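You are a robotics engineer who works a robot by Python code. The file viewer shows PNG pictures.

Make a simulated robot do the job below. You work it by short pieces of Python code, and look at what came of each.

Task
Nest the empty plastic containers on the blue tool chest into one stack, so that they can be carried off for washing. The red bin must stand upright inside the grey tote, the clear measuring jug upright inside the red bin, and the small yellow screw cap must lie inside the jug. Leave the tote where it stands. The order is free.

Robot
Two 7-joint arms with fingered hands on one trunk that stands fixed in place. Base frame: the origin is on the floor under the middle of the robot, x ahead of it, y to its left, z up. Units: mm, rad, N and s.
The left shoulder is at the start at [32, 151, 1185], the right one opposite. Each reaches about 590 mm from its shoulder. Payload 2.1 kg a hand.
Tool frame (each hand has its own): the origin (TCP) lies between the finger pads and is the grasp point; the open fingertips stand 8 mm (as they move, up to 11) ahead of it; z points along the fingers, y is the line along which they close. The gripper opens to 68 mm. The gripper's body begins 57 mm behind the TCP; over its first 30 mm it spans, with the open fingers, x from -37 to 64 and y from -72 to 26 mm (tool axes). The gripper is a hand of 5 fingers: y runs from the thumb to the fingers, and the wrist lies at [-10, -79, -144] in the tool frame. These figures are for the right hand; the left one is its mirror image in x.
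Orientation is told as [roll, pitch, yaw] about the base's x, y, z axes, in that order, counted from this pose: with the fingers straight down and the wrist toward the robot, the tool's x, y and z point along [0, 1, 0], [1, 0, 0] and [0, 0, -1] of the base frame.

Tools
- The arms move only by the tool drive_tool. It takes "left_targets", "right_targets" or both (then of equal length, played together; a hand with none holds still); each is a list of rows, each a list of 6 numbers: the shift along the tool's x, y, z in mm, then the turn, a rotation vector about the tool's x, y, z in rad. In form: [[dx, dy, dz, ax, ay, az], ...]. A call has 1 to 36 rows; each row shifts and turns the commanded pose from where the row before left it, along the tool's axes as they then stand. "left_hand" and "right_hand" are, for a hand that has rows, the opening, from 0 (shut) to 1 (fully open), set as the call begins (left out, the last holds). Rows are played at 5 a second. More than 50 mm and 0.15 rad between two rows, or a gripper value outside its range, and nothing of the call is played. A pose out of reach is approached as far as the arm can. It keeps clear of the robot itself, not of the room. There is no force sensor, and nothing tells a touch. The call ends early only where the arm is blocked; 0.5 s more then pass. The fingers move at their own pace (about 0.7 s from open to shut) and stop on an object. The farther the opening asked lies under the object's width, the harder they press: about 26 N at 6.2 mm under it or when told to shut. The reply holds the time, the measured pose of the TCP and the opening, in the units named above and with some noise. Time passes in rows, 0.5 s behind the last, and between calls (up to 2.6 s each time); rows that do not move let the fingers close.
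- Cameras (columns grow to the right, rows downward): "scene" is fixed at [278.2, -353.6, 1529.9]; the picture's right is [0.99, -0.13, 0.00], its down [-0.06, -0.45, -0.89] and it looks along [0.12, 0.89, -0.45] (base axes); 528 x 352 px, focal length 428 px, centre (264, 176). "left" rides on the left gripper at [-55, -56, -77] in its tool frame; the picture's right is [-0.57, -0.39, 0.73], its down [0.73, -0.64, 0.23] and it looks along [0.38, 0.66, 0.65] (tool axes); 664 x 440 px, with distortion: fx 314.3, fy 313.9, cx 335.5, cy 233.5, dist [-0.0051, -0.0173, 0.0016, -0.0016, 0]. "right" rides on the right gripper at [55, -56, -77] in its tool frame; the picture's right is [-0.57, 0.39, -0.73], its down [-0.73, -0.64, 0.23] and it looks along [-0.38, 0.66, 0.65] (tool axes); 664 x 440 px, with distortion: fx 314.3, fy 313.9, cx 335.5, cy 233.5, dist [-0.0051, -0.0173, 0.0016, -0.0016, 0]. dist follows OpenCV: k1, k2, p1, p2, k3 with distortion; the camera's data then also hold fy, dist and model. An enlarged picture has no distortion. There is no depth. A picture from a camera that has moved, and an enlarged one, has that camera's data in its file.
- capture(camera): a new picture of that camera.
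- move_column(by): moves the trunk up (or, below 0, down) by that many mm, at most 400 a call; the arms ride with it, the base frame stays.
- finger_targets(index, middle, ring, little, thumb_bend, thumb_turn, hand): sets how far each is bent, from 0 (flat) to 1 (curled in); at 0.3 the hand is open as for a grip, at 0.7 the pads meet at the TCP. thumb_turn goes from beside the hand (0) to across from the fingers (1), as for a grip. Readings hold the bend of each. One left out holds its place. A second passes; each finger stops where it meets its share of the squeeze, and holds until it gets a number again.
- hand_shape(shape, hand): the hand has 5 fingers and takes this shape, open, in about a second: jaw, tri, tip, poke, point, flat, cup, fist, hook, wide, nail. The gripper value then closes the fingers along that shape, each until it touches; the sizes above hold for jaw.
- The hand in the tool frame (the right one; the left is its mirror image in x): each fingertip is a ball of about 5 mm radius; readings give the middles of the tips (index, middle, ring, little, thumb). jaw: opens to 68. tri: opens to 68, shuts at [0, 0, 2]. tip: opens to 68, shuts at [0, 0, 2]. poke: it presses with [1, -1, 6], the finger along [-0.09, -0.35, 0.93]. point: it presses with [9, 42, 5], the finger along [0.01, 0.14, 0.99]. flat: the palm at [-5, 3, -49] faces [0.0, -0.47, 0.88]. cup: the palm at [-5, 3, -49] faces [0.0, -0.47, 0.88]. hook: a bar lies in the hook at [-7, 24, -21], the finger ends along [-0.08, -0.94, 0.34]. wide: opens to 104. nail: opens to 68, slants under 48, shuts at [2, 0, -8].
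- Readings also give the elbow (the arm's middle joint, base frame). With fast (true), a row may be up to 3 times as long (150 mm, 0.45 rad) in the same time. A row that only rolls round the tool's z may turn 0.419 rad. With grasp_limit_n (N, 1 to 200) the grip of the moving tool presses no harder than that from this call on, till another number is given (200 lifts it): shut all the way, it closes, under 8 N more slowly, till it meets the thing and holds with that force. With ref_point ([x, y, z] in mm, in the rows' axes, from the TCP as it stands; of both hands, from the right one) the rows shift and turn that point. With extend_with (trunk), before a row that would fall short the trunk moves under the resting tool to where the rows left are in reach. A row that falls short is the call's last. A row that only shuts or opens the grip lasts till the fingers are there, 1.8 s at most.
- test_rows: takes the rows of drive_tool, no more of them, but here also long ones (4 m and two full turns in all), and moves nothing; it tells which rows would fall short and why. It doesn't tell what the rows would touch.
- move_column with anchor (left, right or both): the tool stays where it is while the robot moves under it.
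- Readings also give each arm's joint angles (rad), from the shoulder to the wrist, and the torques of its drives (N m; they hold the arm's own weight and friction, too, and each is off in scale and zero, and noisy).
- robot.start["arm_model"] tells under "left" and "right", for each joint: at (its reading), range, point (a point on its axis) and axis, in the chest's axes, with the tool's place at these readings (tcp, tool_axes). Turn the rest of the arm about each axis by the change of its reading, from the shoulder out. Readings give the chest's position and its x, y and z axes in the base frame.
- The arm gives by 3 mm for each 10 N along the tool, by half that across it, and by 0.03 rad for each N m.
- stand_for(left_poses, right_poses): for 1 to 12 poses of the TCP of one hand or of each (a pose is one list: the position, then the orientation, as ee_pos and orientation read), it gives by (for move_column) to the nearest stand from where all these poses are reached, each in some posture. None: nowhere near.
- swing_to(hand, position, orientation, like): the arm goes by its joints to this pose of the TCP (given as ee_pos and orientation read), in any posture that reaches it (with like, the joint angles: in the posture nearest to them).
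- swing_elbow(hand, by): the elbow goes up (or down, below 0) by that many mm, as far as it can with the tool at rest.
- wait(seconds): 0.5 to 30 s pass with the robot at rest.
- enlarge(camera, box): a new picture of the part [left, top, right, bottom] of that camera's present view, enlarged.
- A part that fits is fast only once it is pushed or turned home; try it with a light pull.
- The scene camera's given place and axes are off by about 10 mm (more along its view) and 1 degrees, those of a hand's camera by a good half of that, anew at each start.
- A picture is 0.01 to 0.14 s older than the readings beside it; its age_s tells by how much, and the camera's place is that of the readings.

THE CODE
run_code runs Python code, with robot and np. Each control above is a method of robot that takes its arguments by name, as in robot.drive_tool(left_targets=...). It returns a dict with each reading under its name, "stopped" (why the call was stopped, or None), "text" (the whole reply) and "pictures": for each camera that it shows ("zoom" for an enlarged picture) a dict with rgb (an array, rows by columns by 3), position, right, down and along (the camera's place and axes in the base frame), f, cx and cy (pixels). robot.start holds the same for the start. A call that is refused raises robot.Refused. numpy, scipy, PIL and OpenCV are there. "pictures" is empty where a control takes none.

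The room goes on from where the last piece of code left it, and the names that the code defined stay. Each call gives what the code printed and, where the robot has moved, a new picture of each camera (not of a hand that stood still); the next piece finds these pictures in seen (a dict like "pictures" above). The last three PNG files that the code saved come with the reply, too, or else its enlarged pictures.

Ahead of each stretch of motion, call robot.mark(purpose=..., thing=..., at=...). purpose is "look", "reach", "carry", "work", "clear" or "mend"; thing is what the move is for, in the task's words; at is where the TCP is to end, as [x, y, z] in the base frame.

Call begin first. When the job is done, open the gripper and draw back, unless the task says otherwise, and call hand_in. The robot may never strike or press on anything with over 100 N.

Request:
begin()

```text
The code runs in /workdir/runs/start0.
time: 0.0
left_ee_pos: [237.0, 355.3, 1363.9]
left_orientation: [-0.004, 0.002, 0.0]
left_opening: 67.6
left_shape: jaw
left_bend: [0.3, 0.3, 0.3, 0.3, 0.3, 0.97]
left_fingertips: [[-3.2, 38.2, 2.3], [6.7, 38.9, 2.7], [17.9, 38.3, 0.0], [28.1, 36.5, -12.6], [0.7, -38.8, 1.3]]
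left_joint angles: [0.096, 2.351, 0.52, 0.817, 2.189, -1.82, -0.239]
left_joint torques: [1.9, 3.86, 1.16, -0.35, 0.13, 0.16, -0.01]
left_elbow: [48.0, 296.9, 1347.9]
right_ee_pos: [296.6, 50.8, 1357.1]
right_orientation: [-0.003, 0.001, 0.0]
right_opening: 68.0
right_shape: jaw
right_bend: [0.3, 0.3, 0.3, 0.3, 0.3, 0.97]
right_fingertips: [[3.5, 39.0, 2.0], [-7.2, 38.7, 3.2], [-18.1, 37.9, -0.6], [-28.0, 36.6, -12.2], [0.2, -38.4, 1.2]]
right_joint angles: [2.602, -0.138, -1.377, 0.719, -1.456, 1.909, -2.231]
right_joint torques: [3.54, 2.26, 0.96, -0.73, -0.11, -0.17, 0.05]
right_elbow: [147.1, -97.2, 1366.1]
trunk travel left (down, up): [-425.0, 479.0]
chest position: [15.7, 2.1, 1186.1]
chest axes: [[0.9984, -0.0001, -0.057], [0.0, 1.0, -0.0022], [0.057, 0.0022, 0.9984]]
at 0 s; pictures: scene, right, left
```

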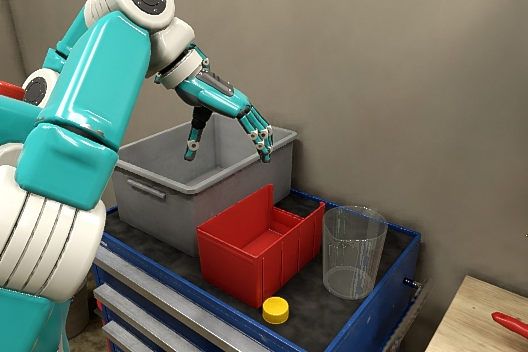

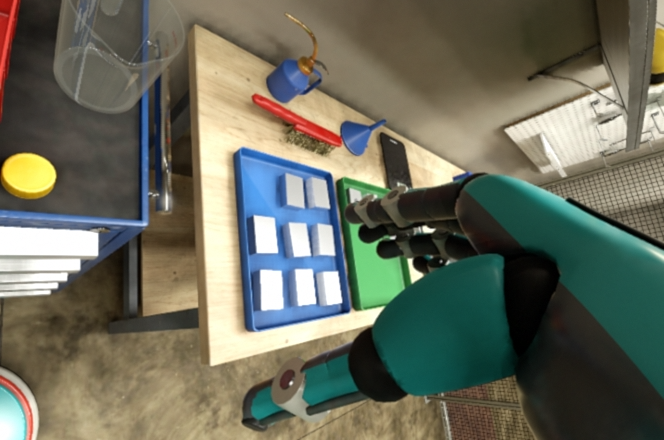

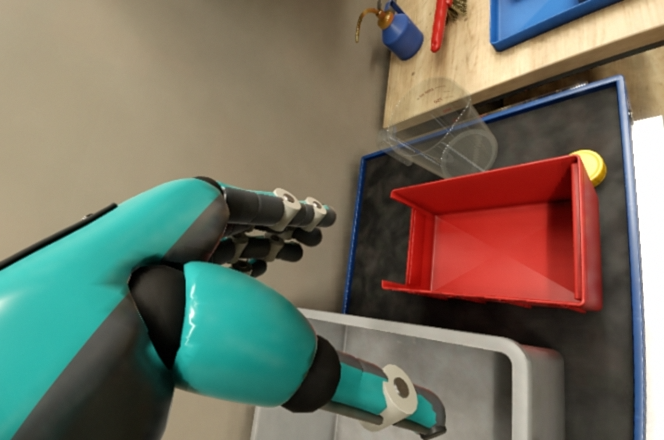

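```python
import numpy as np, json
from PIL import Image
np.set_printoptions(precision=3, suppress=True)
S=robot.start
print(S.keys())
for k,p in S['pictures'].items():
    print(k,{a:(b if a!='rgb' else b.shape) for a,b in p.items()})
print(json.dumps(S['arm_model'],default=lambda o:np.array(o).tolist()))
z=robot.enlarge(camera='scene',box=[90,100,440,352])
print({a:(b if a!='rgb' else b.shape) for a,b in z['pictures']['zoom'].items()})
```

```text
dict_keys(['stopped', 'text', 'time', 'left_ee_pos', 'left_orientation', 'left_opening', 'left_shape', 'left_bend', 'left_fingertips', 'left_joint angles', 'left_joint torques', 'left_elbow', 'right_ee_pos', 'right_orientation', 'right_opening', 'right_shape', 'right_bend', 'right_fingertips', 'right_joint angles', 'right_joint torques', 'right_elbow', 'trunk travel left (down, up)', 'chest position', 'chest axes', 'pictures', 'arm_model'])
scene {'position': array([ 278.2, -353.6, 1529.9]), 'right': array([ 0.992, -0.13 ,  0.   ]), 'down': array([-0.058, -0.445, -0.894]), 'along': array([ 0.116,  0.886, -0.449]), 'f': 427.6, 'cx': 264.0, 'cy': 176.0, 'age_s': 0.092, 'rgb': (352, 528, 3)}
right {'position': array([ 241.4,  105.7, 1435.9]), 'right': array([ 0.387, -0.567,  0.727]), 'down': array([-0.641, -0.732, -0.23 ]), 'along': array([ 0.663, -0.377, -0.647]), 'f': 314.3, 'cx': 335.5, 'cy': 233.5, 'fy': 313.9, 'dist': array([-0.005, -0.017,  0.002, -0.002,  0.   ]), 'model': 'radial', 'age_s': 0.094, 'rgb': (440, 664, 3)}
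left {'position': array([ 180.8,  301.7, 1441.4]), 'right': array([-0.385, -0.569, -0.726]), 'down': array([-0.642,  0.731, -0.232]), 'along': array([ 0.663,  0.377, -0.647]), 'f': 314.3, 'cx': 335.5, 'cy': 233.5, 'fy': 313.9, 'dist': array([-0.005, -0.017,  0.002, -0.002,  0.   ]), 'model': 'radial', 'age_s': 0.065, 'rgb': (440, 664, 3)}
{"left": {"at": [0.09599, 2.35131, 0.52028, 0.81716, 2.18864, -1.82038, -0.23928], "range": [[-1.15192, 2.96706], [-0.40143, 2.56563], [-2.56563, 2.56563], [0.03491, 2.51327], [-2.86234, 2.86234], [-2.00713, 2.00713], [-3.00197, 3.00197]], "point": [[16.7, 89.0, 0.3], [16.7, 148.2, 0.4], [12.1, 194.6, 46.4], [22.5, 294.1, 164.8], [42.7, 328.1, 221.7], [119.1, 359.6, 331.2], [154.7, 359.7, 289.3]], "axis": [[0.0001, -1.0, -0.0022], [0.9951, -0.0001, 0.0986], [0.0695, -0.709, -0.7018], [0.5555, 0.6119, -0.5631], [-0.5566, -0.2295, -0.7984], [0.1817, -0.9715, 0.1525], [-0.648, -0.0017, 0.7616]], "slides": [false, false, false, false, false, false, false], "tcp": [206.7, 349.9, 192.2], "tool_axes": [[-0.0013, 1.0, 0.0011], [0.9982, 0.0013, 0.0592], [0.0592, 0.0012, -0.9982]]}, "right": {"at": [2.60316, -0.1384, -1.37776, 0.71873, -1.45508, 1.90956, -2.23123], "range": [[-1.15192, 2.96706], [-0.40143, 2.56563], [-2.56563, 2.56563], [0.03491, 2.51327], [-2.86234, 2.86234], [-2.00713, 2.00713], [-3.00197, 3.00197]], "point": [[16.7, -94.3, -0.1], [16.7, -153.5, -0.2], [49.8, -144.6, 55.6], [121.2, -99.1, 185.4], [148.7, -67.5, 240.6], [179.7, 34.3, 327.1], [215.3, 34.4, 285.1]], "axis": [[0.0001, -1.0, -0.0022], [0.8599, 0.0013, -0.5104], [0.5055, 0.1362, 0.852], [-0.8304, -0.1913, 0.5233], [0.2262, 0.7426, 0.6304], [-0.6017, 0.6155, -0.509], [0.6473, 0.0024, -0.7622]], "slides": [false, false, false, false, false, false, false], "tcp": [267.2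, 44.6, 188.1], "tool_axes": [[0.0003, 1.0, 0.0035], [0.9983, -0.0005, 0.0582], [0.0582, 0.0034, -0.9983]]}}
{'position': array([ 278.2, -353.6, 1529.9]), 'right': array([ 0.992, -0.13 ,  0.   ]), 'down': array([-0.058, -0.445, -0.894]), 'along': array([ 0.116,  0.886, -0.449]), 'f': 597.2, 'cx': 262.6, 'cy': 106.2, 'age_s': 0.092, 'rgb': (352, 528, 3)}
at 0 s; pictures: 002_zoom.png
```

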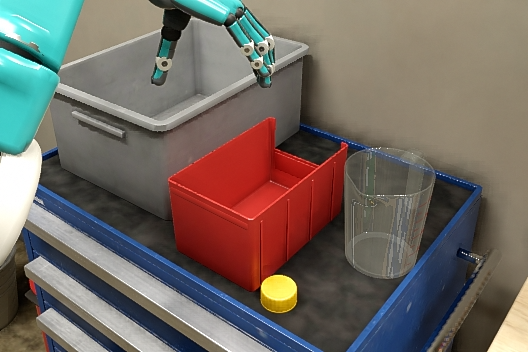

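```python
import cv2, os
Z={}
def zoom(name,cam,box,scale=2):
    z=robot.enlarge(camera=cam,box=box)['pictures']['zoom']
    Z[name]=z
    im=Image.fromarray(z['rgb']); im=im.resize((im.width*scale,im.height*scale),Image.LANCZOS); im.save(name+'.png')
    print(name,z['f'],z['cx'],z['cy'],z['rgb'].shape, os.getcwd())
    return z
zoom('s_bin','scene',[180,170,360,320])
zoom('s_jug','scene',[280,190,430,330])
zoom('s_tote','scene',[90,100,315,260])
```

```text
s_bin 1003.3 249.9 14.1 (352, 528, 3) /workdir/runs/start0
s_jug 1075.0 35.2 -35.2 (352, 528, 3) /workdir/runs/start0
s_tote 940.6 399.3 167.2 (352, 528, 3) /workdir/runs/start0
at 0 s; pictures: s_bin.png, s_jug.png, s_tote.png
```

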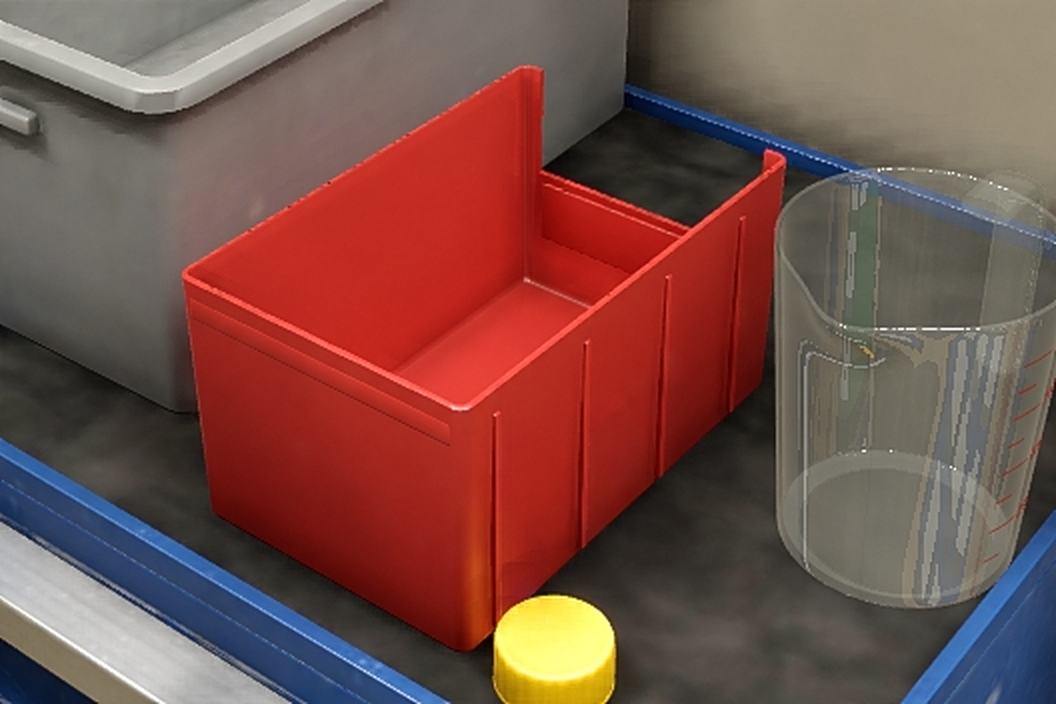

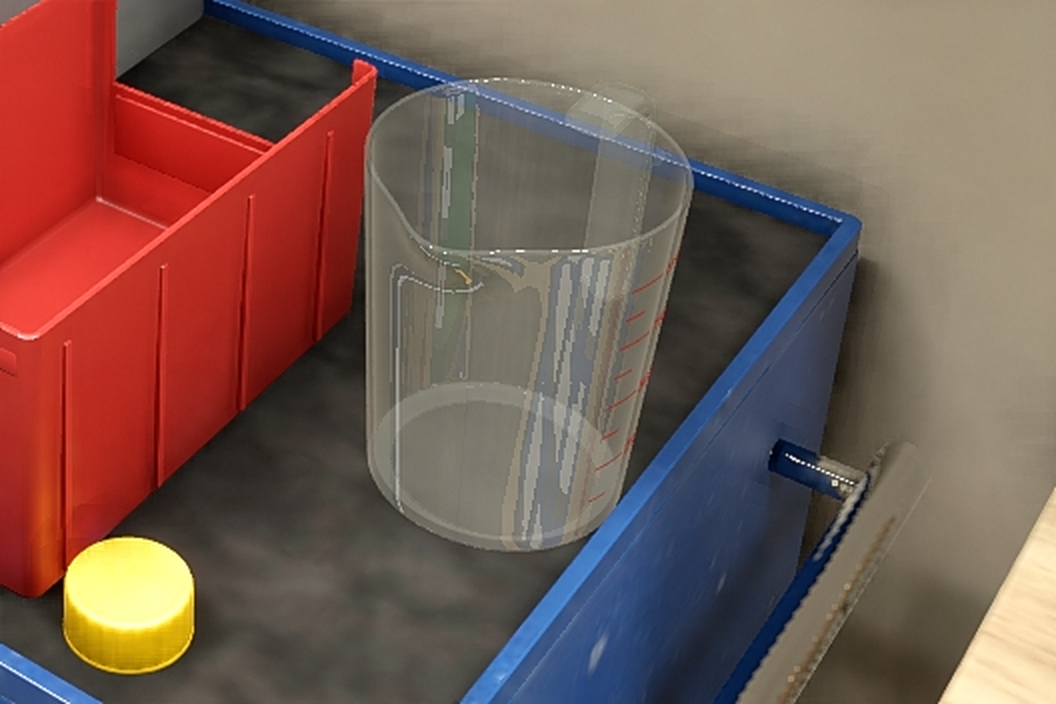

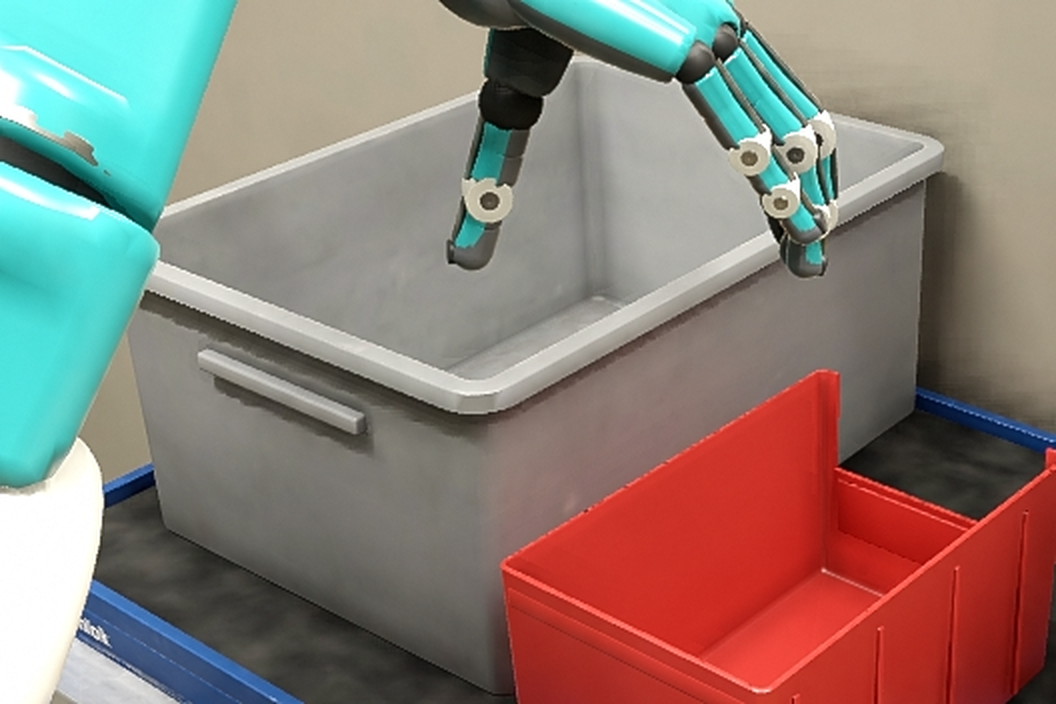

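```python
zoom('l_bin','left',[370,130,640,330])
zoom('l_jug','left',[350,55,550,200])
zoom('r_jug','right',[0,0,300,240])
```

```text
l_bin 670.3 -41.0 229.5 (441, 664, 3) /workdir/runs/start0
l_jug 927.8 -13.2 539.6 (441, 664, 3) /workdir/runs/start0
r_jug 530.6 651.6 429.5 (441, 664, 3) /workdir/runs/start0
at 0 s; pictures: l_bin.png, l_jug.png, r_jug.png
```

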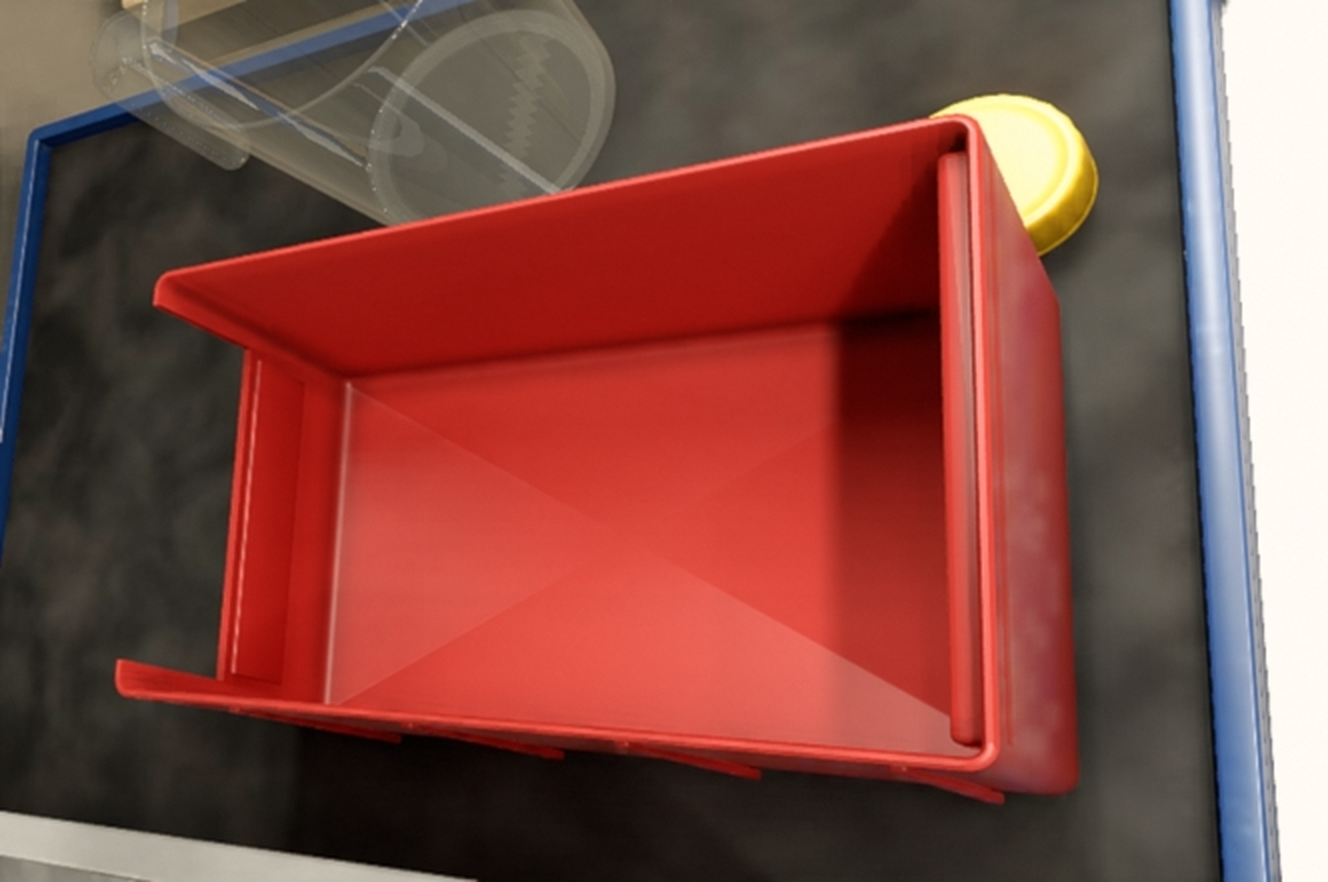

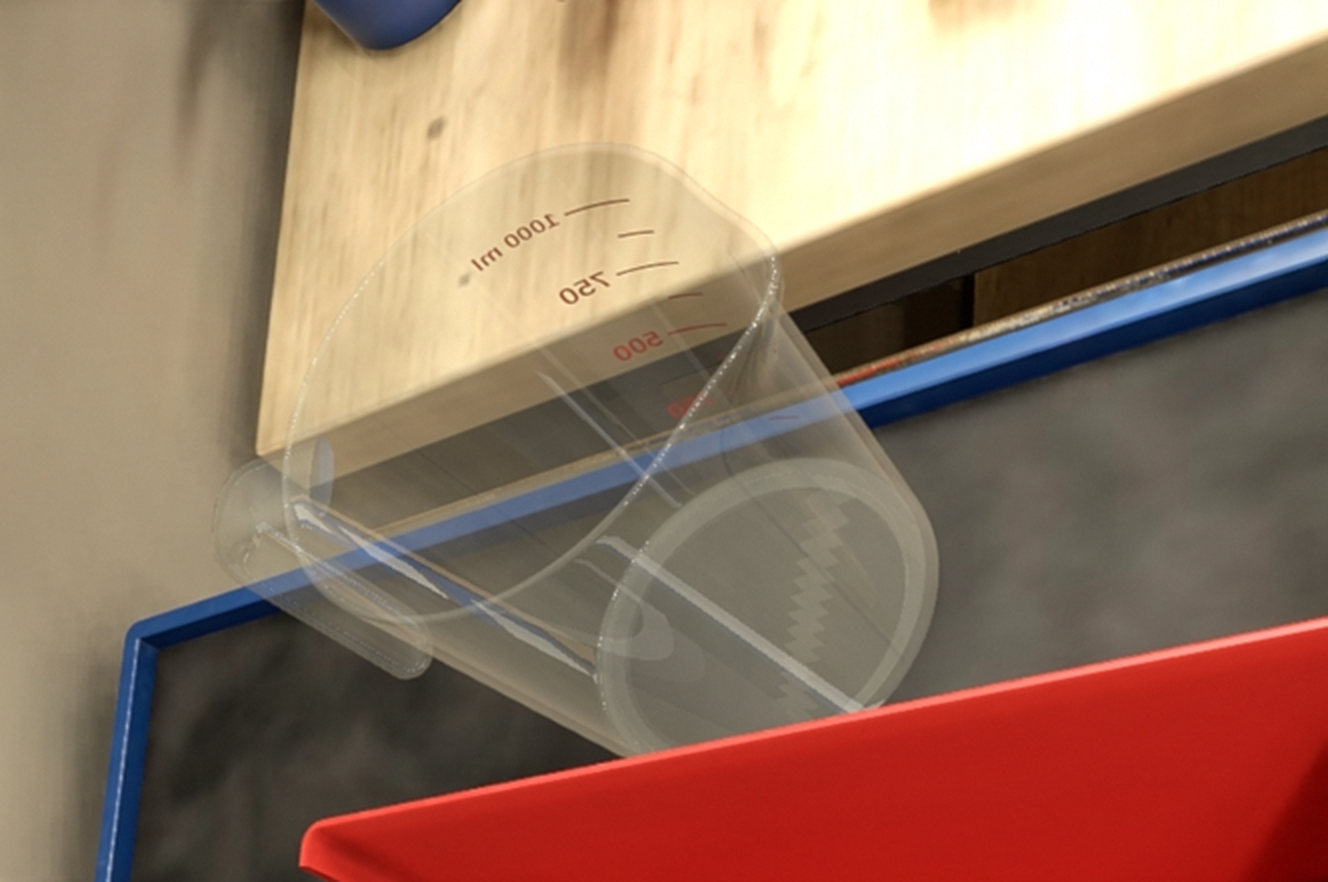

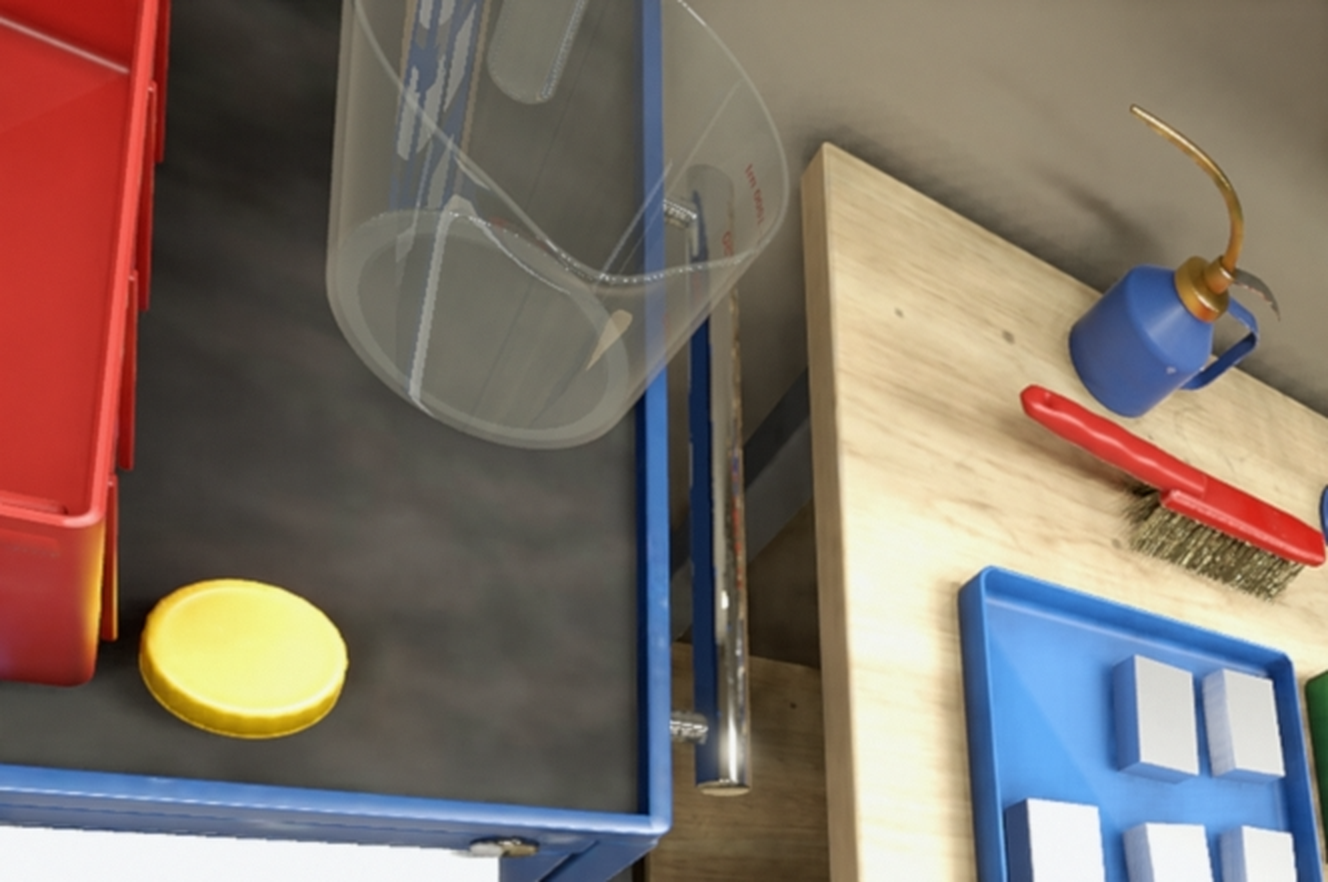

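```python
def ray(p,u,v,scale=1):
    u=(u+0.5)/scale-0.5 if scale!=1 else u; v=(v+0.5)/scale-0.5 if scale!=1 else v
    fx=p['f']; fy=p.get('fy',fx)
    if 'dist' in p and p['dist'] is not None:
        K=np.array([[fx,0,p['cx']],[0,fy,p['cy']],[0,0,1]])
        x,y=cv2.undistortPoints(np.array([[[u,v]]],float),K,np.array(p['dist'],float))[0,0]
    else:
        x=(u-p['cx'])/fx; y=(v-p['cy'])/fy
    d=np.array(p['along'])+x*np.array(p['right'])+y*np.array(p['down'])
    return np.array(p['position'],float), d/np.linalg.norm(d)
def zr(n,u,v): return ray(Z[n],u,v,2)
def tri(*rs):
    A=np.zeros((3,3));b=np.zeros(3)
    for o,d in rs:
        M=np.eye(3)-np.outer(d,d);A+=M;b+=M@o
    X=np.linalg.solve(A,b)
    return X,[round(float(np.linalg.norm(np.cross(X-o,d))),1) for o,d in rs]
def atz(r,z):
    o,d=r; return o+d*(z-o[2])/d[2]
def proj(p,X,scale=1):
    X=np.atleast_2d(X)-p['position']
    x=X@p['right']/(X@p['along']); y=X@p['down']/(X@p['along'])
    if 'dist' in p and p['dist'] is not None:
        k1,k2,p1,p2,k3=p['dist']; r2=x*x+y*y; g=1+k1*r2+k2*r2*r2
        x,y=x*g+2*p1*x*y+p2*(r2+2*x*x), y*g+p1*(r2+2*y*y)+2*p2*x*y
    u=p['f']*x+p['cx']; v=p.get('fy',p['f'])*y+p['cy']
    return np.stack([(u+.5)*scale-.5,(v+.5)*scale-.5],1)
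P0=S['pictures']
print('A',tri(zr('s_bin',462,410),zr('l_bin',972,119),zr('r_jug',100,520)), tri(zr('l_bin',972,119),zr('r_jug',100,520)))
print('B',tri(zr('s_bin',185,275),zr('l_bin',992,765)))
print('C',tri(zr('s_bin',530,66),zr('l_bin',119,692)))
print('D',tri(zr('s_bin',783,158),zr('l_bin',162,276)))
print('in far left',tri(zr('s_bin',527,280),zr('l_bin',328,703)))
print('in far right',tri(zr('r_jug',128,72),zr('l_bin',348,382)))
print('cap',tri(zr('s_jug',129,580),zr('r_jug',245,643)),tri(zr('s_jug',129,580),zr('r_jug',245,643),zr('l_bin',1005,165)))
print('chest fr',tri(zr('s_jug',858,220),zr('l_jug',130,630)))
print('chest nr',tri(zr('r_jug',667,825),ray(P0['left'],622,77)))
print('spout',tri(zr('s_jug',440,250),zr('l_jug',775,270),zr('r_jug',610,280)))
print('jug bottom',tri(zr('s_jug',492,462),zr('l_jug',765,615),zr('r_jug',480,325)))
print('tote nr',tri(zr('s_tote',480,392),ray(P0['left'],517,343)))
print('table corner',tri(zr('r_jug',826,144),zr('l_jug',258,455),ray(P0['scene'],467,276)))
```

```text
A (array([ 342.727,  225.695, 1087.668]), [3.8, 3.1, 6.6]) (array([ 341.477,  225.996, 1095.615]), [4.3, 4.3])
B (array([ 239.815,  326.375, 1083.841]), [1.0, 1.0])
C (array([ 403.548,  490.695, 1081.595]), [0.4, 0.4])
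D (array([ 500.868,  383.242, 1086.958]), [2.1, 2.1])
in far left (array([401.214, 475.042, 969.938]), [1.2, 1.2])
in far right (array([486.949, 382.585, 986.65 ]), [3.0, 3.0])
cap (array([377.947, 221.283, 979.267]), [3.8, 3.8]) (array([372.964, 212.488, 989.854]), [2.9, 8.4, 6.3])
chest fr (array([741.398, 409.916, 973.648]), [2.2, 2.2])
chest nr (array([424.445,  99.057, 985.134]), [5.9, 5.9])
spout (array([ 483.71 ,  230.296, 1108.554]), [4.7, 2.2, 6.7])
jug bottom (array([528.148, 280.542, 970.086]), [4.7, 4.6, 8.6])
tote nr (array([ 235.345,  380.428, 1139.849]), [1.4, 1.4])
table corner (array([829.705, 339.116, 904.514]), [8.3, 3.0, 5.9])
at 0 s; pictures: none, as the robot has not moved
```

```python
zoom('l_tote','left',[240,260,664,440])
zoom('s_hand','scene',[140,40,300,175])
zoom('l_hand','left',[150,150,480,440])
```

```text
l_tote 466.9 142.0 60.0 (441, 664, 3) /workdir/runs/start0
s_hand 1114.8 378.7 354.6 (352, 528, 3) /workdir/runs/start0
l_hand 472.9 362.6 126.6 (441, 664, 3) /workdir/runs/start0
at 0 s; pictures: l_tote.png, s_hand.png, l_hand.png
```

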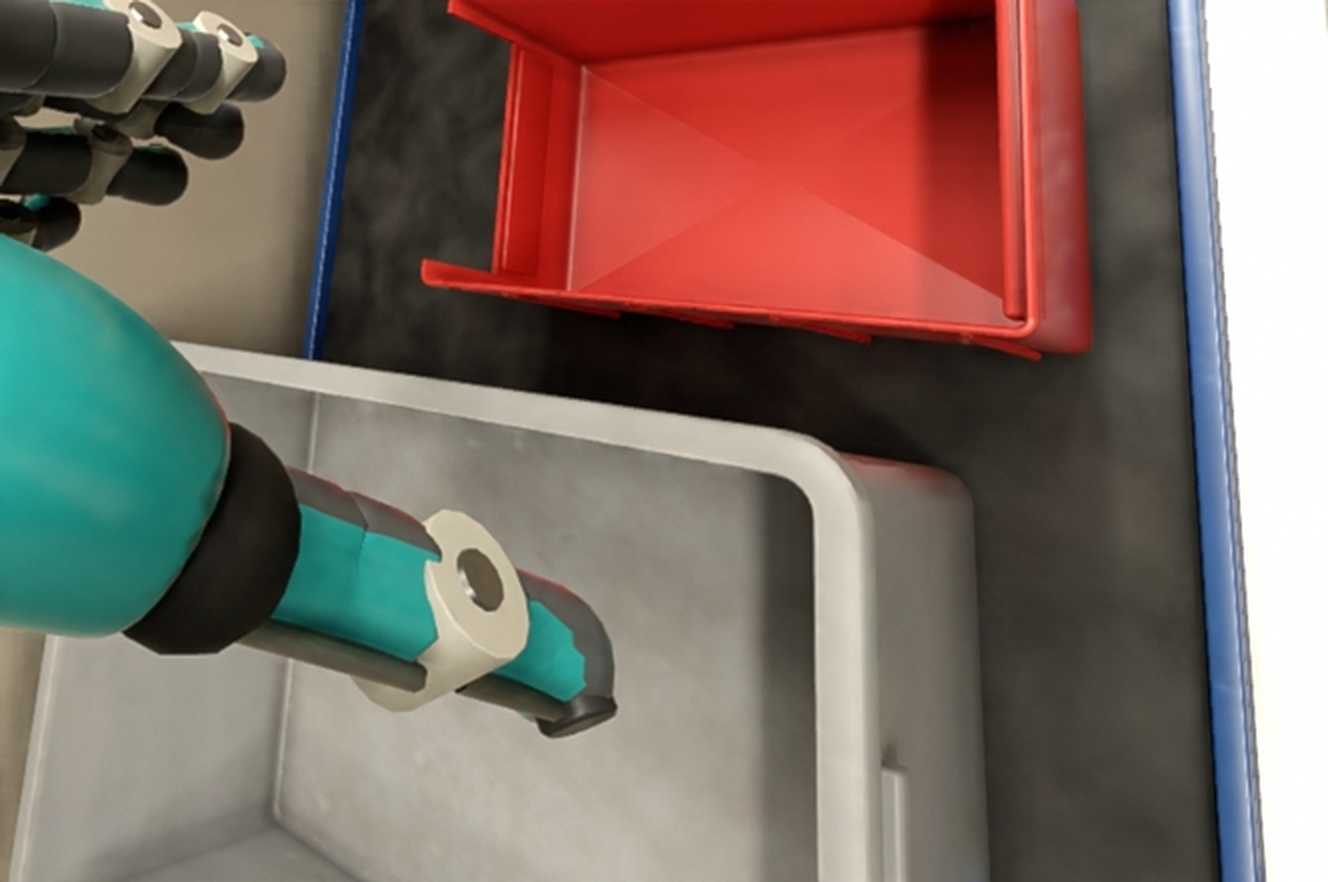

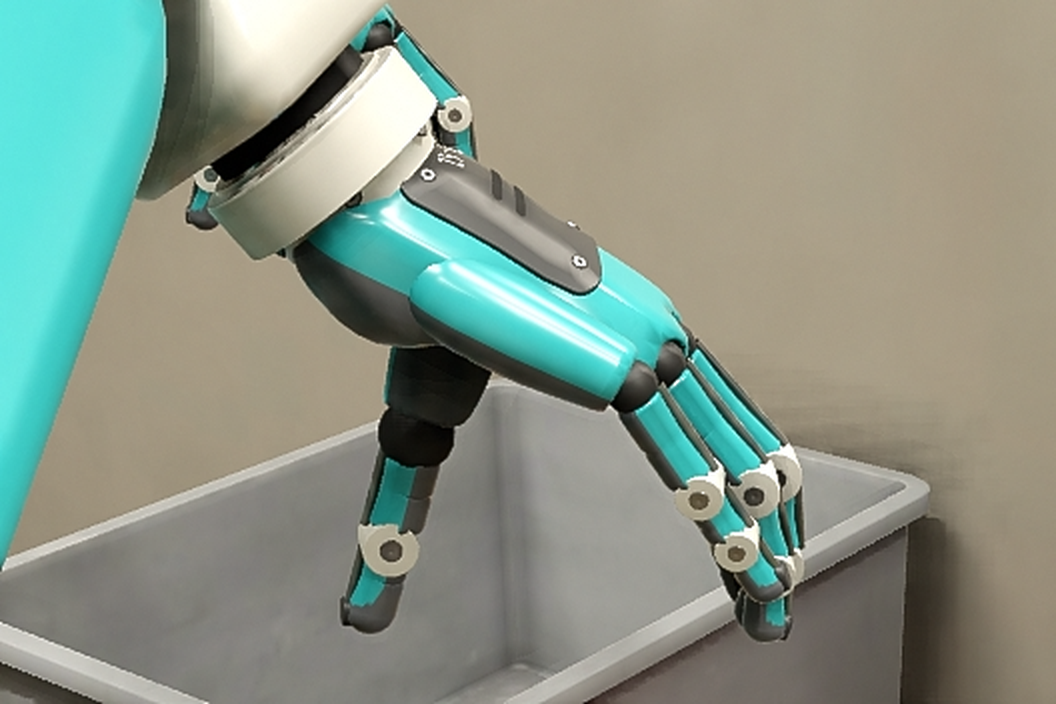

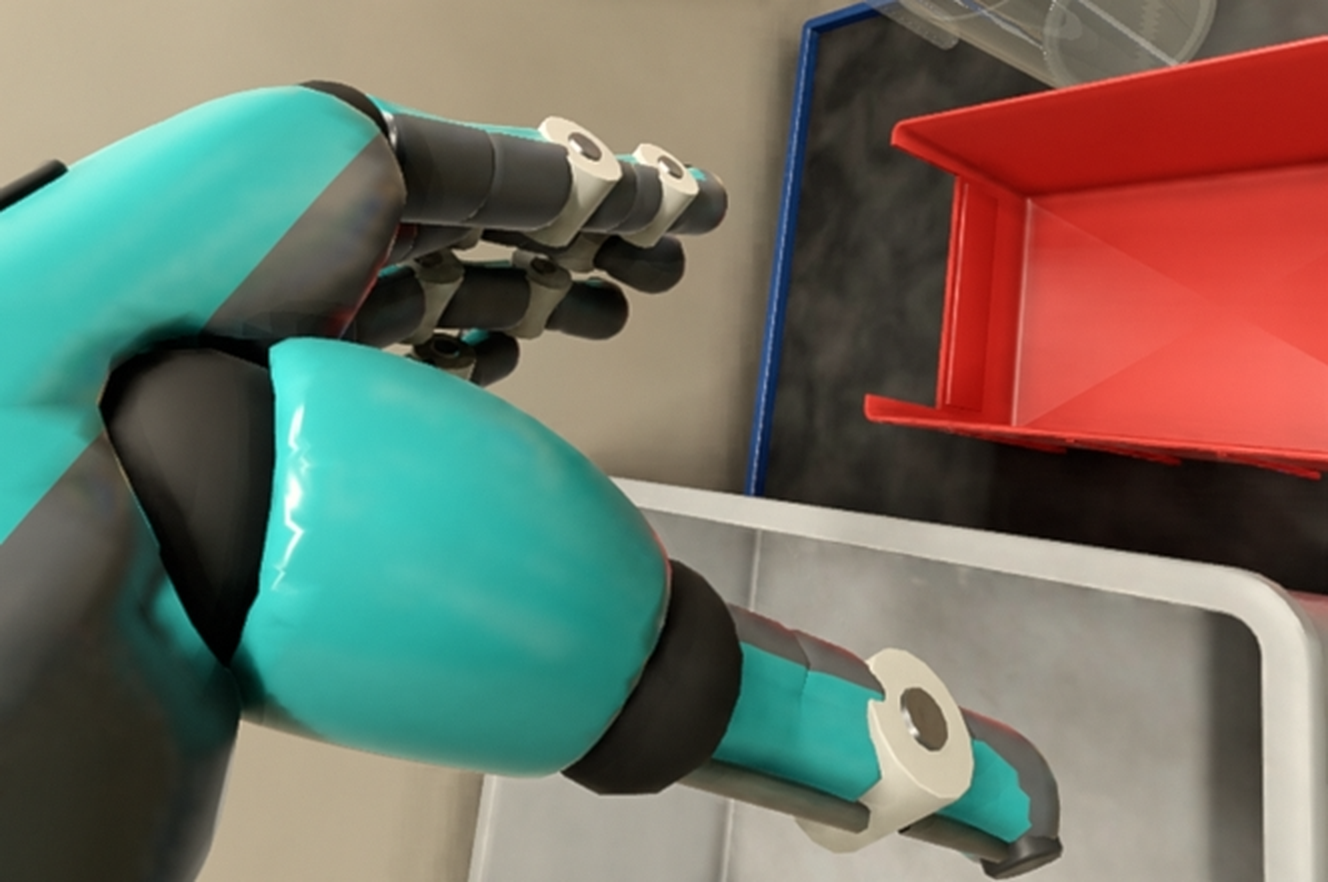

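```python
zoom('s_front','scene',[85,190,300,352])
zoom('r_hand','right',[200,150,530,440])
zoom('l_right','left',[500,40,664,240])
```

```text
s_front 929.0 419.4 -30.4 (352, 528, 3) /workdir/runs/start0
r_hand 470.2 285.4 126.6 (441, 664, 3) /workdir/runs/start0
l_right 646.2 -129.8 427.3 (441, 664, 3) /workdir/runs/start0
at 0 s; pictures: s_front.png, r_hand.png, l_right.png
```

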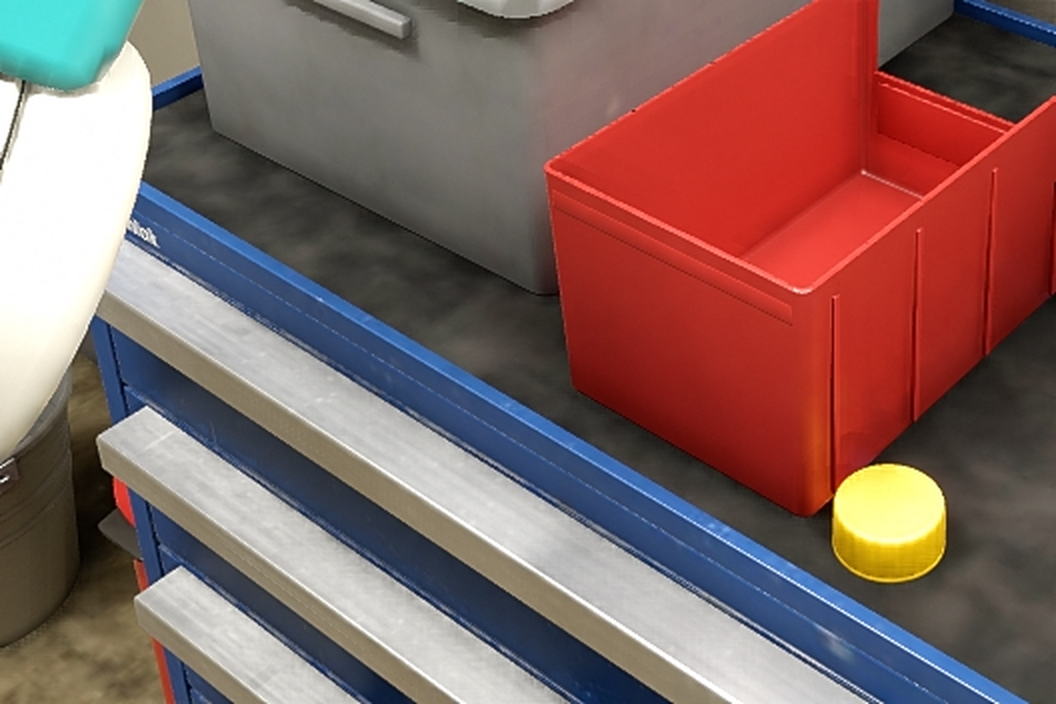

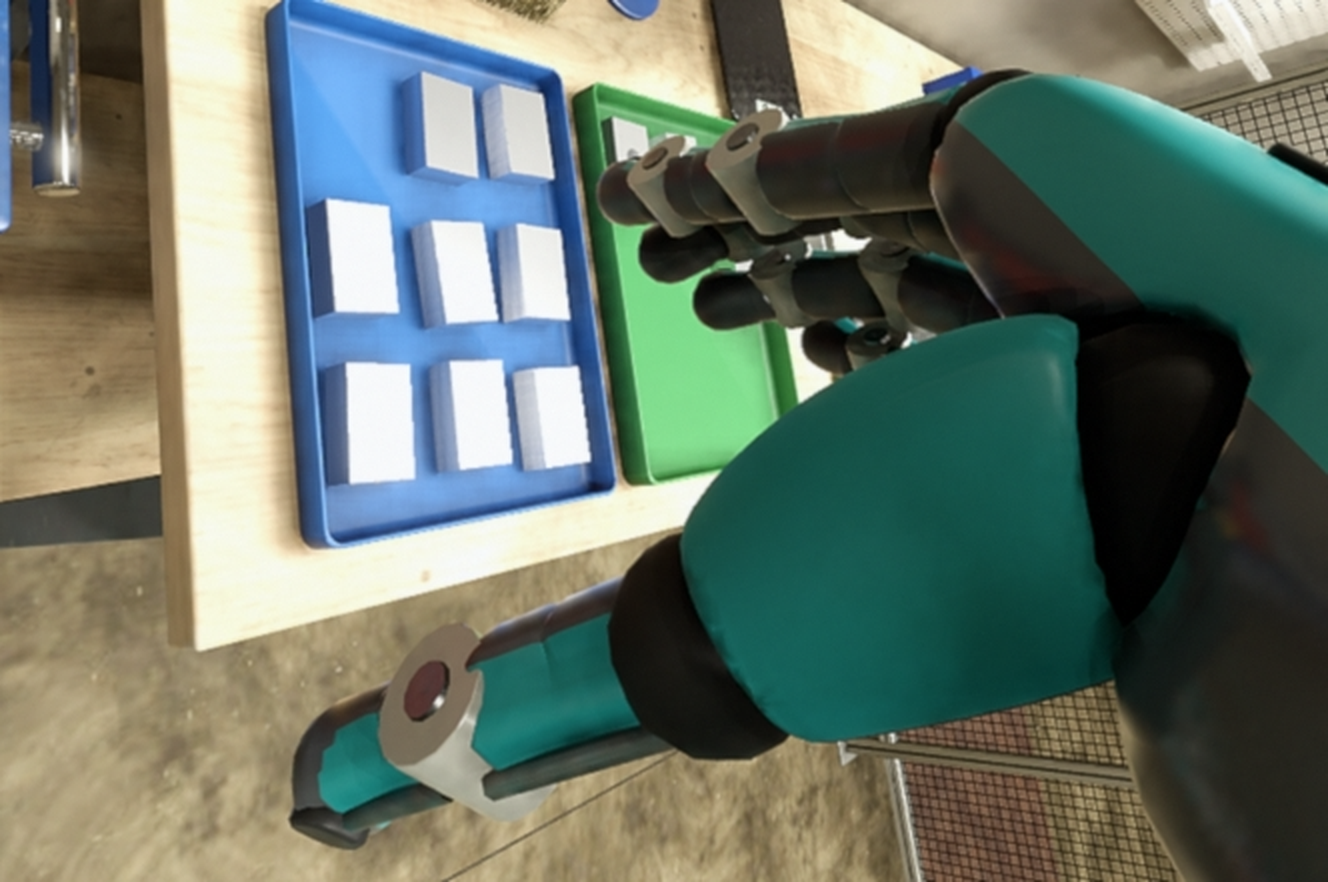

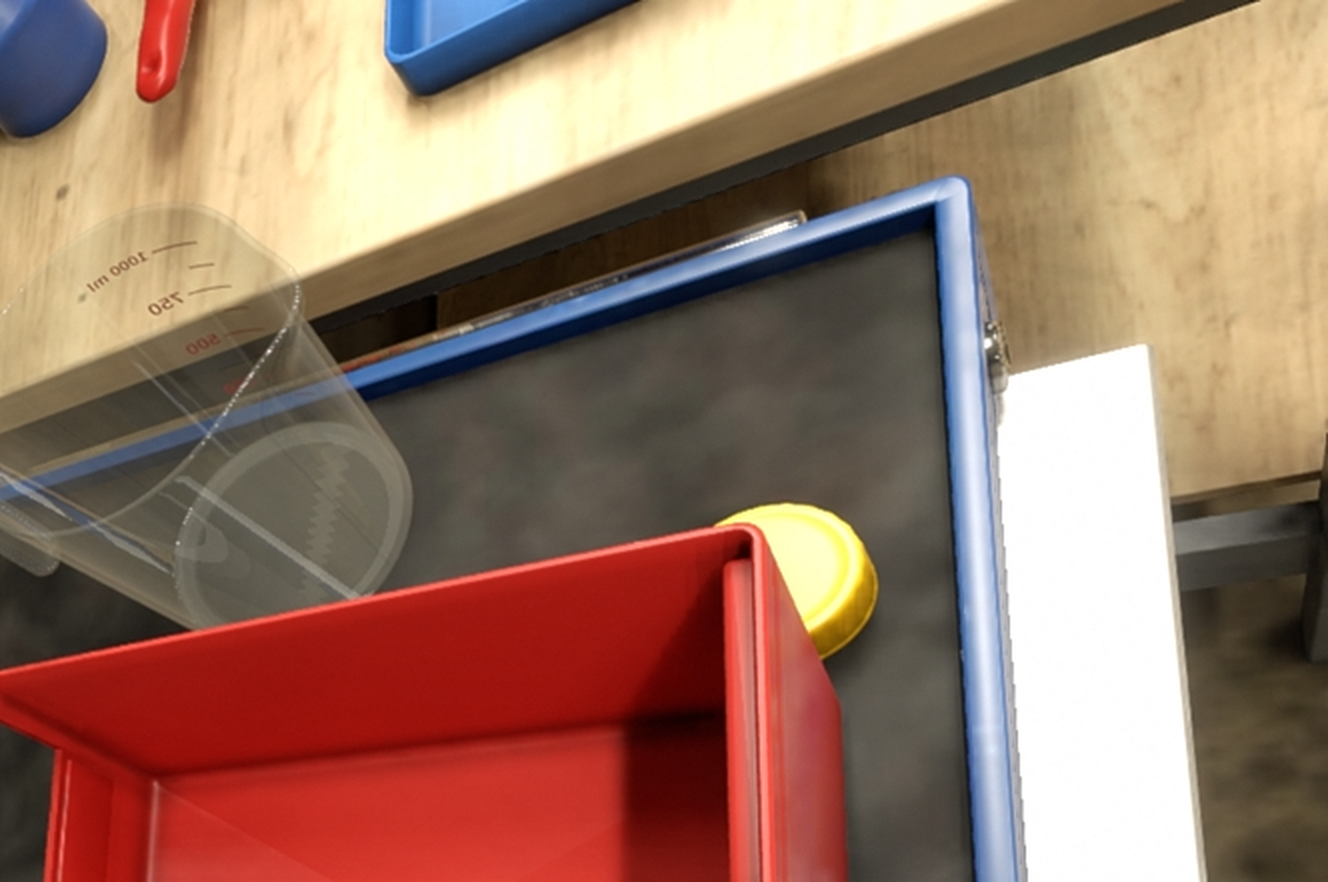

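```python
from scipy.spatial.transform import Rotation as Rot
from scipy.optimize import least_squares
R0=np.array([[0,1,0],[1,0,0],[0,0,-1]],float).T
def Rof(o): return Rot.from_euler('xyz',o).as_matrix()@R0
def oof(R): return Rot.from_matrix(R@R0.T).as_euler('xyz')
def camof(n): return {'s':'scene','l':'left','r':'right'}[n[0]]
Z['s0']=P0['scene'];Z['l0']=P0['left'];Z['r0']=P0['right']
SC={'s0':1,'l0':1,'r0':1}
def corr(p,c):
    # c: 3 shift (camera axes) + 3 rot (camera axes)
    A=np.stack([p['right'],p['down'],p['along']],1)
    U,_,Vt=np.linalg.svd(A);A=U@Vt
    q=dict(p); q['position']=np.array(p['position'])+A@c[:3]
    B=A@Rot.from_rotvec(c[3:]).as_matrix()
    q['right'],q['down'],q['along']=B.T
    return q
def tips(r,h):
    R=Rof(r[h+'_orientation']); return np.array(r[h+'_ee_pos'])+np.array(r[h+'_fingertips'])@R.T
nomR=np.array([[3.6,38.6,2.1],[-7,38.9,3],[-18,38.2,-.3],[-28,36.6,-12.4],[0,-38.6,1.2]]); nomL=nomR*[-1,1,1]
tR=np.array(S['right_ee_pos'])+nomR@Rof(S['right_orientation']).T
tL=np.array(S['left_ee_pos'])+nomL@Rof(S['left_orientation']).T
known=[('s_hand',368,607,tR[4],1.5),('s_hand',770,580,tR[3],1.5),('s_hand',205,212,tL[4],2)]
for i,(u,v) in enumerate([(697,203),(655,262),(598,308),(492,357),(1015,822)]): known.append(('l_hand',u,v,tL[i],1.2))
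for i,(u,v) in enumerate([(628,193),(668,253),(722,300),(828,345),(335,790)]): known.append(('r_hand',u,v,tR[i],1.2))
free={ 'tabc':[('r_jug',826,144),('l_jug',258,455),('s0',467,276)],
 'k1':[('r_jug',1008,337),('l_jug',435,128)],'k2':[('r_jug',900,314),('l_jug',464,280)],
 'brush':[('r_jug',1040,400),('l_right',152,65)],
 'ifl':[('s_bin',527,280),('l_bin',328,703)],'ifr':[('r_jug',128,72),('l_bin',348,382)],
 'C':[('s_bin',541,69),('l_bin',119,661)],'D':[('s_bin',767,151),('l_bin',155,303)],
 'cfr':[('s_jug',841,219),('l_jug',140,640)],'cnr':[('r_jug',650,815),('l_right',937,203)],
 'rib1':[('s_bin',497,413),('r_jug',113,480)],'rib2':[('s_bin',587,342),('r_jug',134,275)],'rib3':[('s_bin',668,276),('r_jug',153,87)],
 'rib2b':[('s_bin',583,548),('r_jug',131,468)],'rib3b':[('s_bin',660,478),('r_jug',147,308)],'rib4b':[('s_bin',732,411),('r_jug',162,160)],
 'spout':[('s_jug',440,250),('l_jug',775,270),('r_jug',610,280)],
 'th':[('s_tote',364,416),('l_tote',905,770)],
}
samez=[('cfr','cnr'),('C','D'),('tabc','k1'),('tabc','k2'),('ifl','ifr'),('rib1','rib3'),('rib2b','rib4b')]
# lines: (object, side, obs)
binl={'R':[('s_bin',500,384),('s_bin',700,224),('s_bin',770,167),('l_bin',300,243),('l_bin',600,187),('l_bin',900,127),('r_jug',100,480),('r_jug',123,250),('r_jug',146,20)],
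      'L':[('s_bin',220,252),('s_bin',350,172),('s_bin',500,80),('l_bin',200,702),('l_bin',550,732),('l_bin',900,763)],
      'N':[('s_bin',220,294),('s_bin',330,347),('s_bin',430,396),('l_bin',975,200),('l_bin',984,450),('l_bin',993,720),('r_jug',10,510),('r_jug',60,519)]}
def overlay(name,segs,out=None,c=None,col=(0,255,0)):
    p=Z[name]; sc=SC.get(name,2)
    if c is not None: p=corr(p,c)
    im=np.array(Image.fromarray(p['rgb']).resize((p['rgb'].shape[1]*2,p['rgb'].shape[0]*2),Image.LANCZOS))
    for s in segs:
        s=np.array(s,float)
        if ((s-p['position'])@p['along']).min()<15: continue
        uv=proj(p,s,2)
        if np.abs(uv).max()>2e4: continue
        if len(s)==1: cv2.circle(im,tuple(int(a) for a in uv[0]),4,col,1,cv2.LINE_AA)
        else: cv2.polylines(im,[np.round(uv*16).astype(np.int32)],False,col,1,cv2.LINE_AA,4)
    Image.fromarray(im).save((out or name+'_o')+'.png')
names=list(free)
x0=[np.zeros(18)]+[tri(*[ray(Z[n],u,v,SC.get(n,2)) for n,u,v in free[k]])[0] for k in names]+[np.array([342,226,0.78,144,1087])]
x0=np.concatenate(x0)
def cs(x): return {'scene':x[0:6],'left':x[6:12],'right':x[12:18]}
def cr(C,n,u,v): return ray(corr(Z[n],C[camof(n)]),u,v,SC.get(n,2))
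def perp(r,X):
    o,d=r; e=X-o; return e-d*(e@d)
def linedist(r,P,t):
    o,d=r; n=np.cross(d,t); return (P-o)@n/np.linalg.norm(n)
def res(x):
    C=cs(x); r=[]
    r+=list(x[0:6]/[7,7,12,.012,.012,.012])+list(x[6:12]/[4,4,6,.007,.007,.007])+list(x[12:18]/[4,4,6,.007,.007,.007])
    for n,u,v,X,s in known: r+=list(perp(cr(C,n,u,v),X)/s)
    Pn={k:x[18+3*i:21+3*i] for i,k in enumerate(names)}
    for k in names:
        for n,u,v in free[k]: r+=list(perp(cr(C,n,u,v),Pn[k])/(2 if k in('spout','tabc','brush','th') else 1.0))
    for a,b in samez: r.append((Pn[a][2]-Pn[b][2])/0.5)
    ax,ay,yaw,W,zt=x[-5:]; a=np.array([np.cos(yaw),np.sin(yaw),0]); b=np.array([-a[1],a[0],0]); A=np.array([ax,ay,zt])
    for s,(P,t) in {'R':(A,a),'L':(A+W*b,a),'N':(A,b)}.items():
        for n,u,v in binl[s]: r.append(linedist(cr(C,n,u,v),P,t)/0.7)
    r.append((Pn['C'][2]-zt)/1)
    return np.array(r)
sol=least_squares(res,x0,loss='soft_l1'); x=sol.x; C=cs(x)
print(sol.cost,C)
for i,k in enumerate(names): print(k,x[18+3*i:21+3*i],[round(np.linalg.norm(perp(cr(C,n,u,v),x[18+3*i:21+3*i])),1) for n,u,v in free[k]])
print([round(np.linalg.norm(perp(cr(C,n,u,v),X)),1) for n,u,v,X,s in known])
print(x[-5:])
```

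```text
12.974969015863941 {'scene': array([  4.9  ,  -1.892, -12.718,   0.002,  -0.   ,   0.005]), 'left': array([-2.825,  0.518,  5.687, -0.004,  0.001,  0.002]), 'right': array([-0.931,  2.832,  2.958, -0.009, -0.005,  0.003])}
tabc [842.196 343.089 891.785] [np.float64(0.4), np.float64(0.9), np.float64(0.7)]
k1 [872.556 201.865 891.827] [np.float64(0.5), np.float64(0.5)]
k2 [801.908 243.189 891.784] [np.float64(0.1), np.float64(0.1)]
brush [767.145 150.708 974.761] [np.float64(1.4), np.float64(1.4)]
ifl [405.393 481.82  966.766] [np.float64(0.2), np.float64(0.2)]
ifr [497.408 390.364 966.734] [np.float64(0.4), np.float64(0.3)]
C [ 412.955  488.503 1083.247] [np.float64(0.7), np.float64(0.3)]
D [ 502.218  398.011 1083.167] [np.float64(0.4), np.float64(0.2)]
cfr [745.277 418.19  965.796] [np.float64(0.8), np.float64(0.7)]
cnr [431.441 103.761 965.786] [np.float64(0.1), np.float64(0.1)]
rib1 [ 358.64   238.469 1072.517] [np.float64(0.2), np.float64(0.2)]
rib2 [ 400.048  279.711 1071.85 ] [np.float64(0.4), np.float64(0.4)]
rib3 [ 441.014  320.304 1072.507] [np.float64(0.3), np.float64(0.2)]
rib2b [399.659 279.626 967.017] [np.float64(0.1), np.float64(0.1)]
rib3b [441.501 321.448 965.919] [np.float64(0.5), np.float64(0.5)]
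rib4b [483.041 362.107 967.002] [np.float64(0.1), np.float64(0.1)]
spout [ 489.326  232.914 1101.936] [np.float64(0.7), np.float64(1.2), np.float64(1.8)]
th [ 175.605  439.192 1103.584] [np.float64(2.1), np.float64(2.1)]
[np.float64(0.8), np.float64(1.5), np.float64(1.4), np.float64(0.5), np.float64(0.3), np.float64(0.9), np.float64(0.2), np.float64(1.3), np.float64(0.5), np.float64(0.4), np.float64(0.7), np.float64(0.2), np.float64(1.8)]
[ 345.221  227.176    0.784  147.838 1083.187]
at 0 s; pictures: none, as the robot has not moved
```

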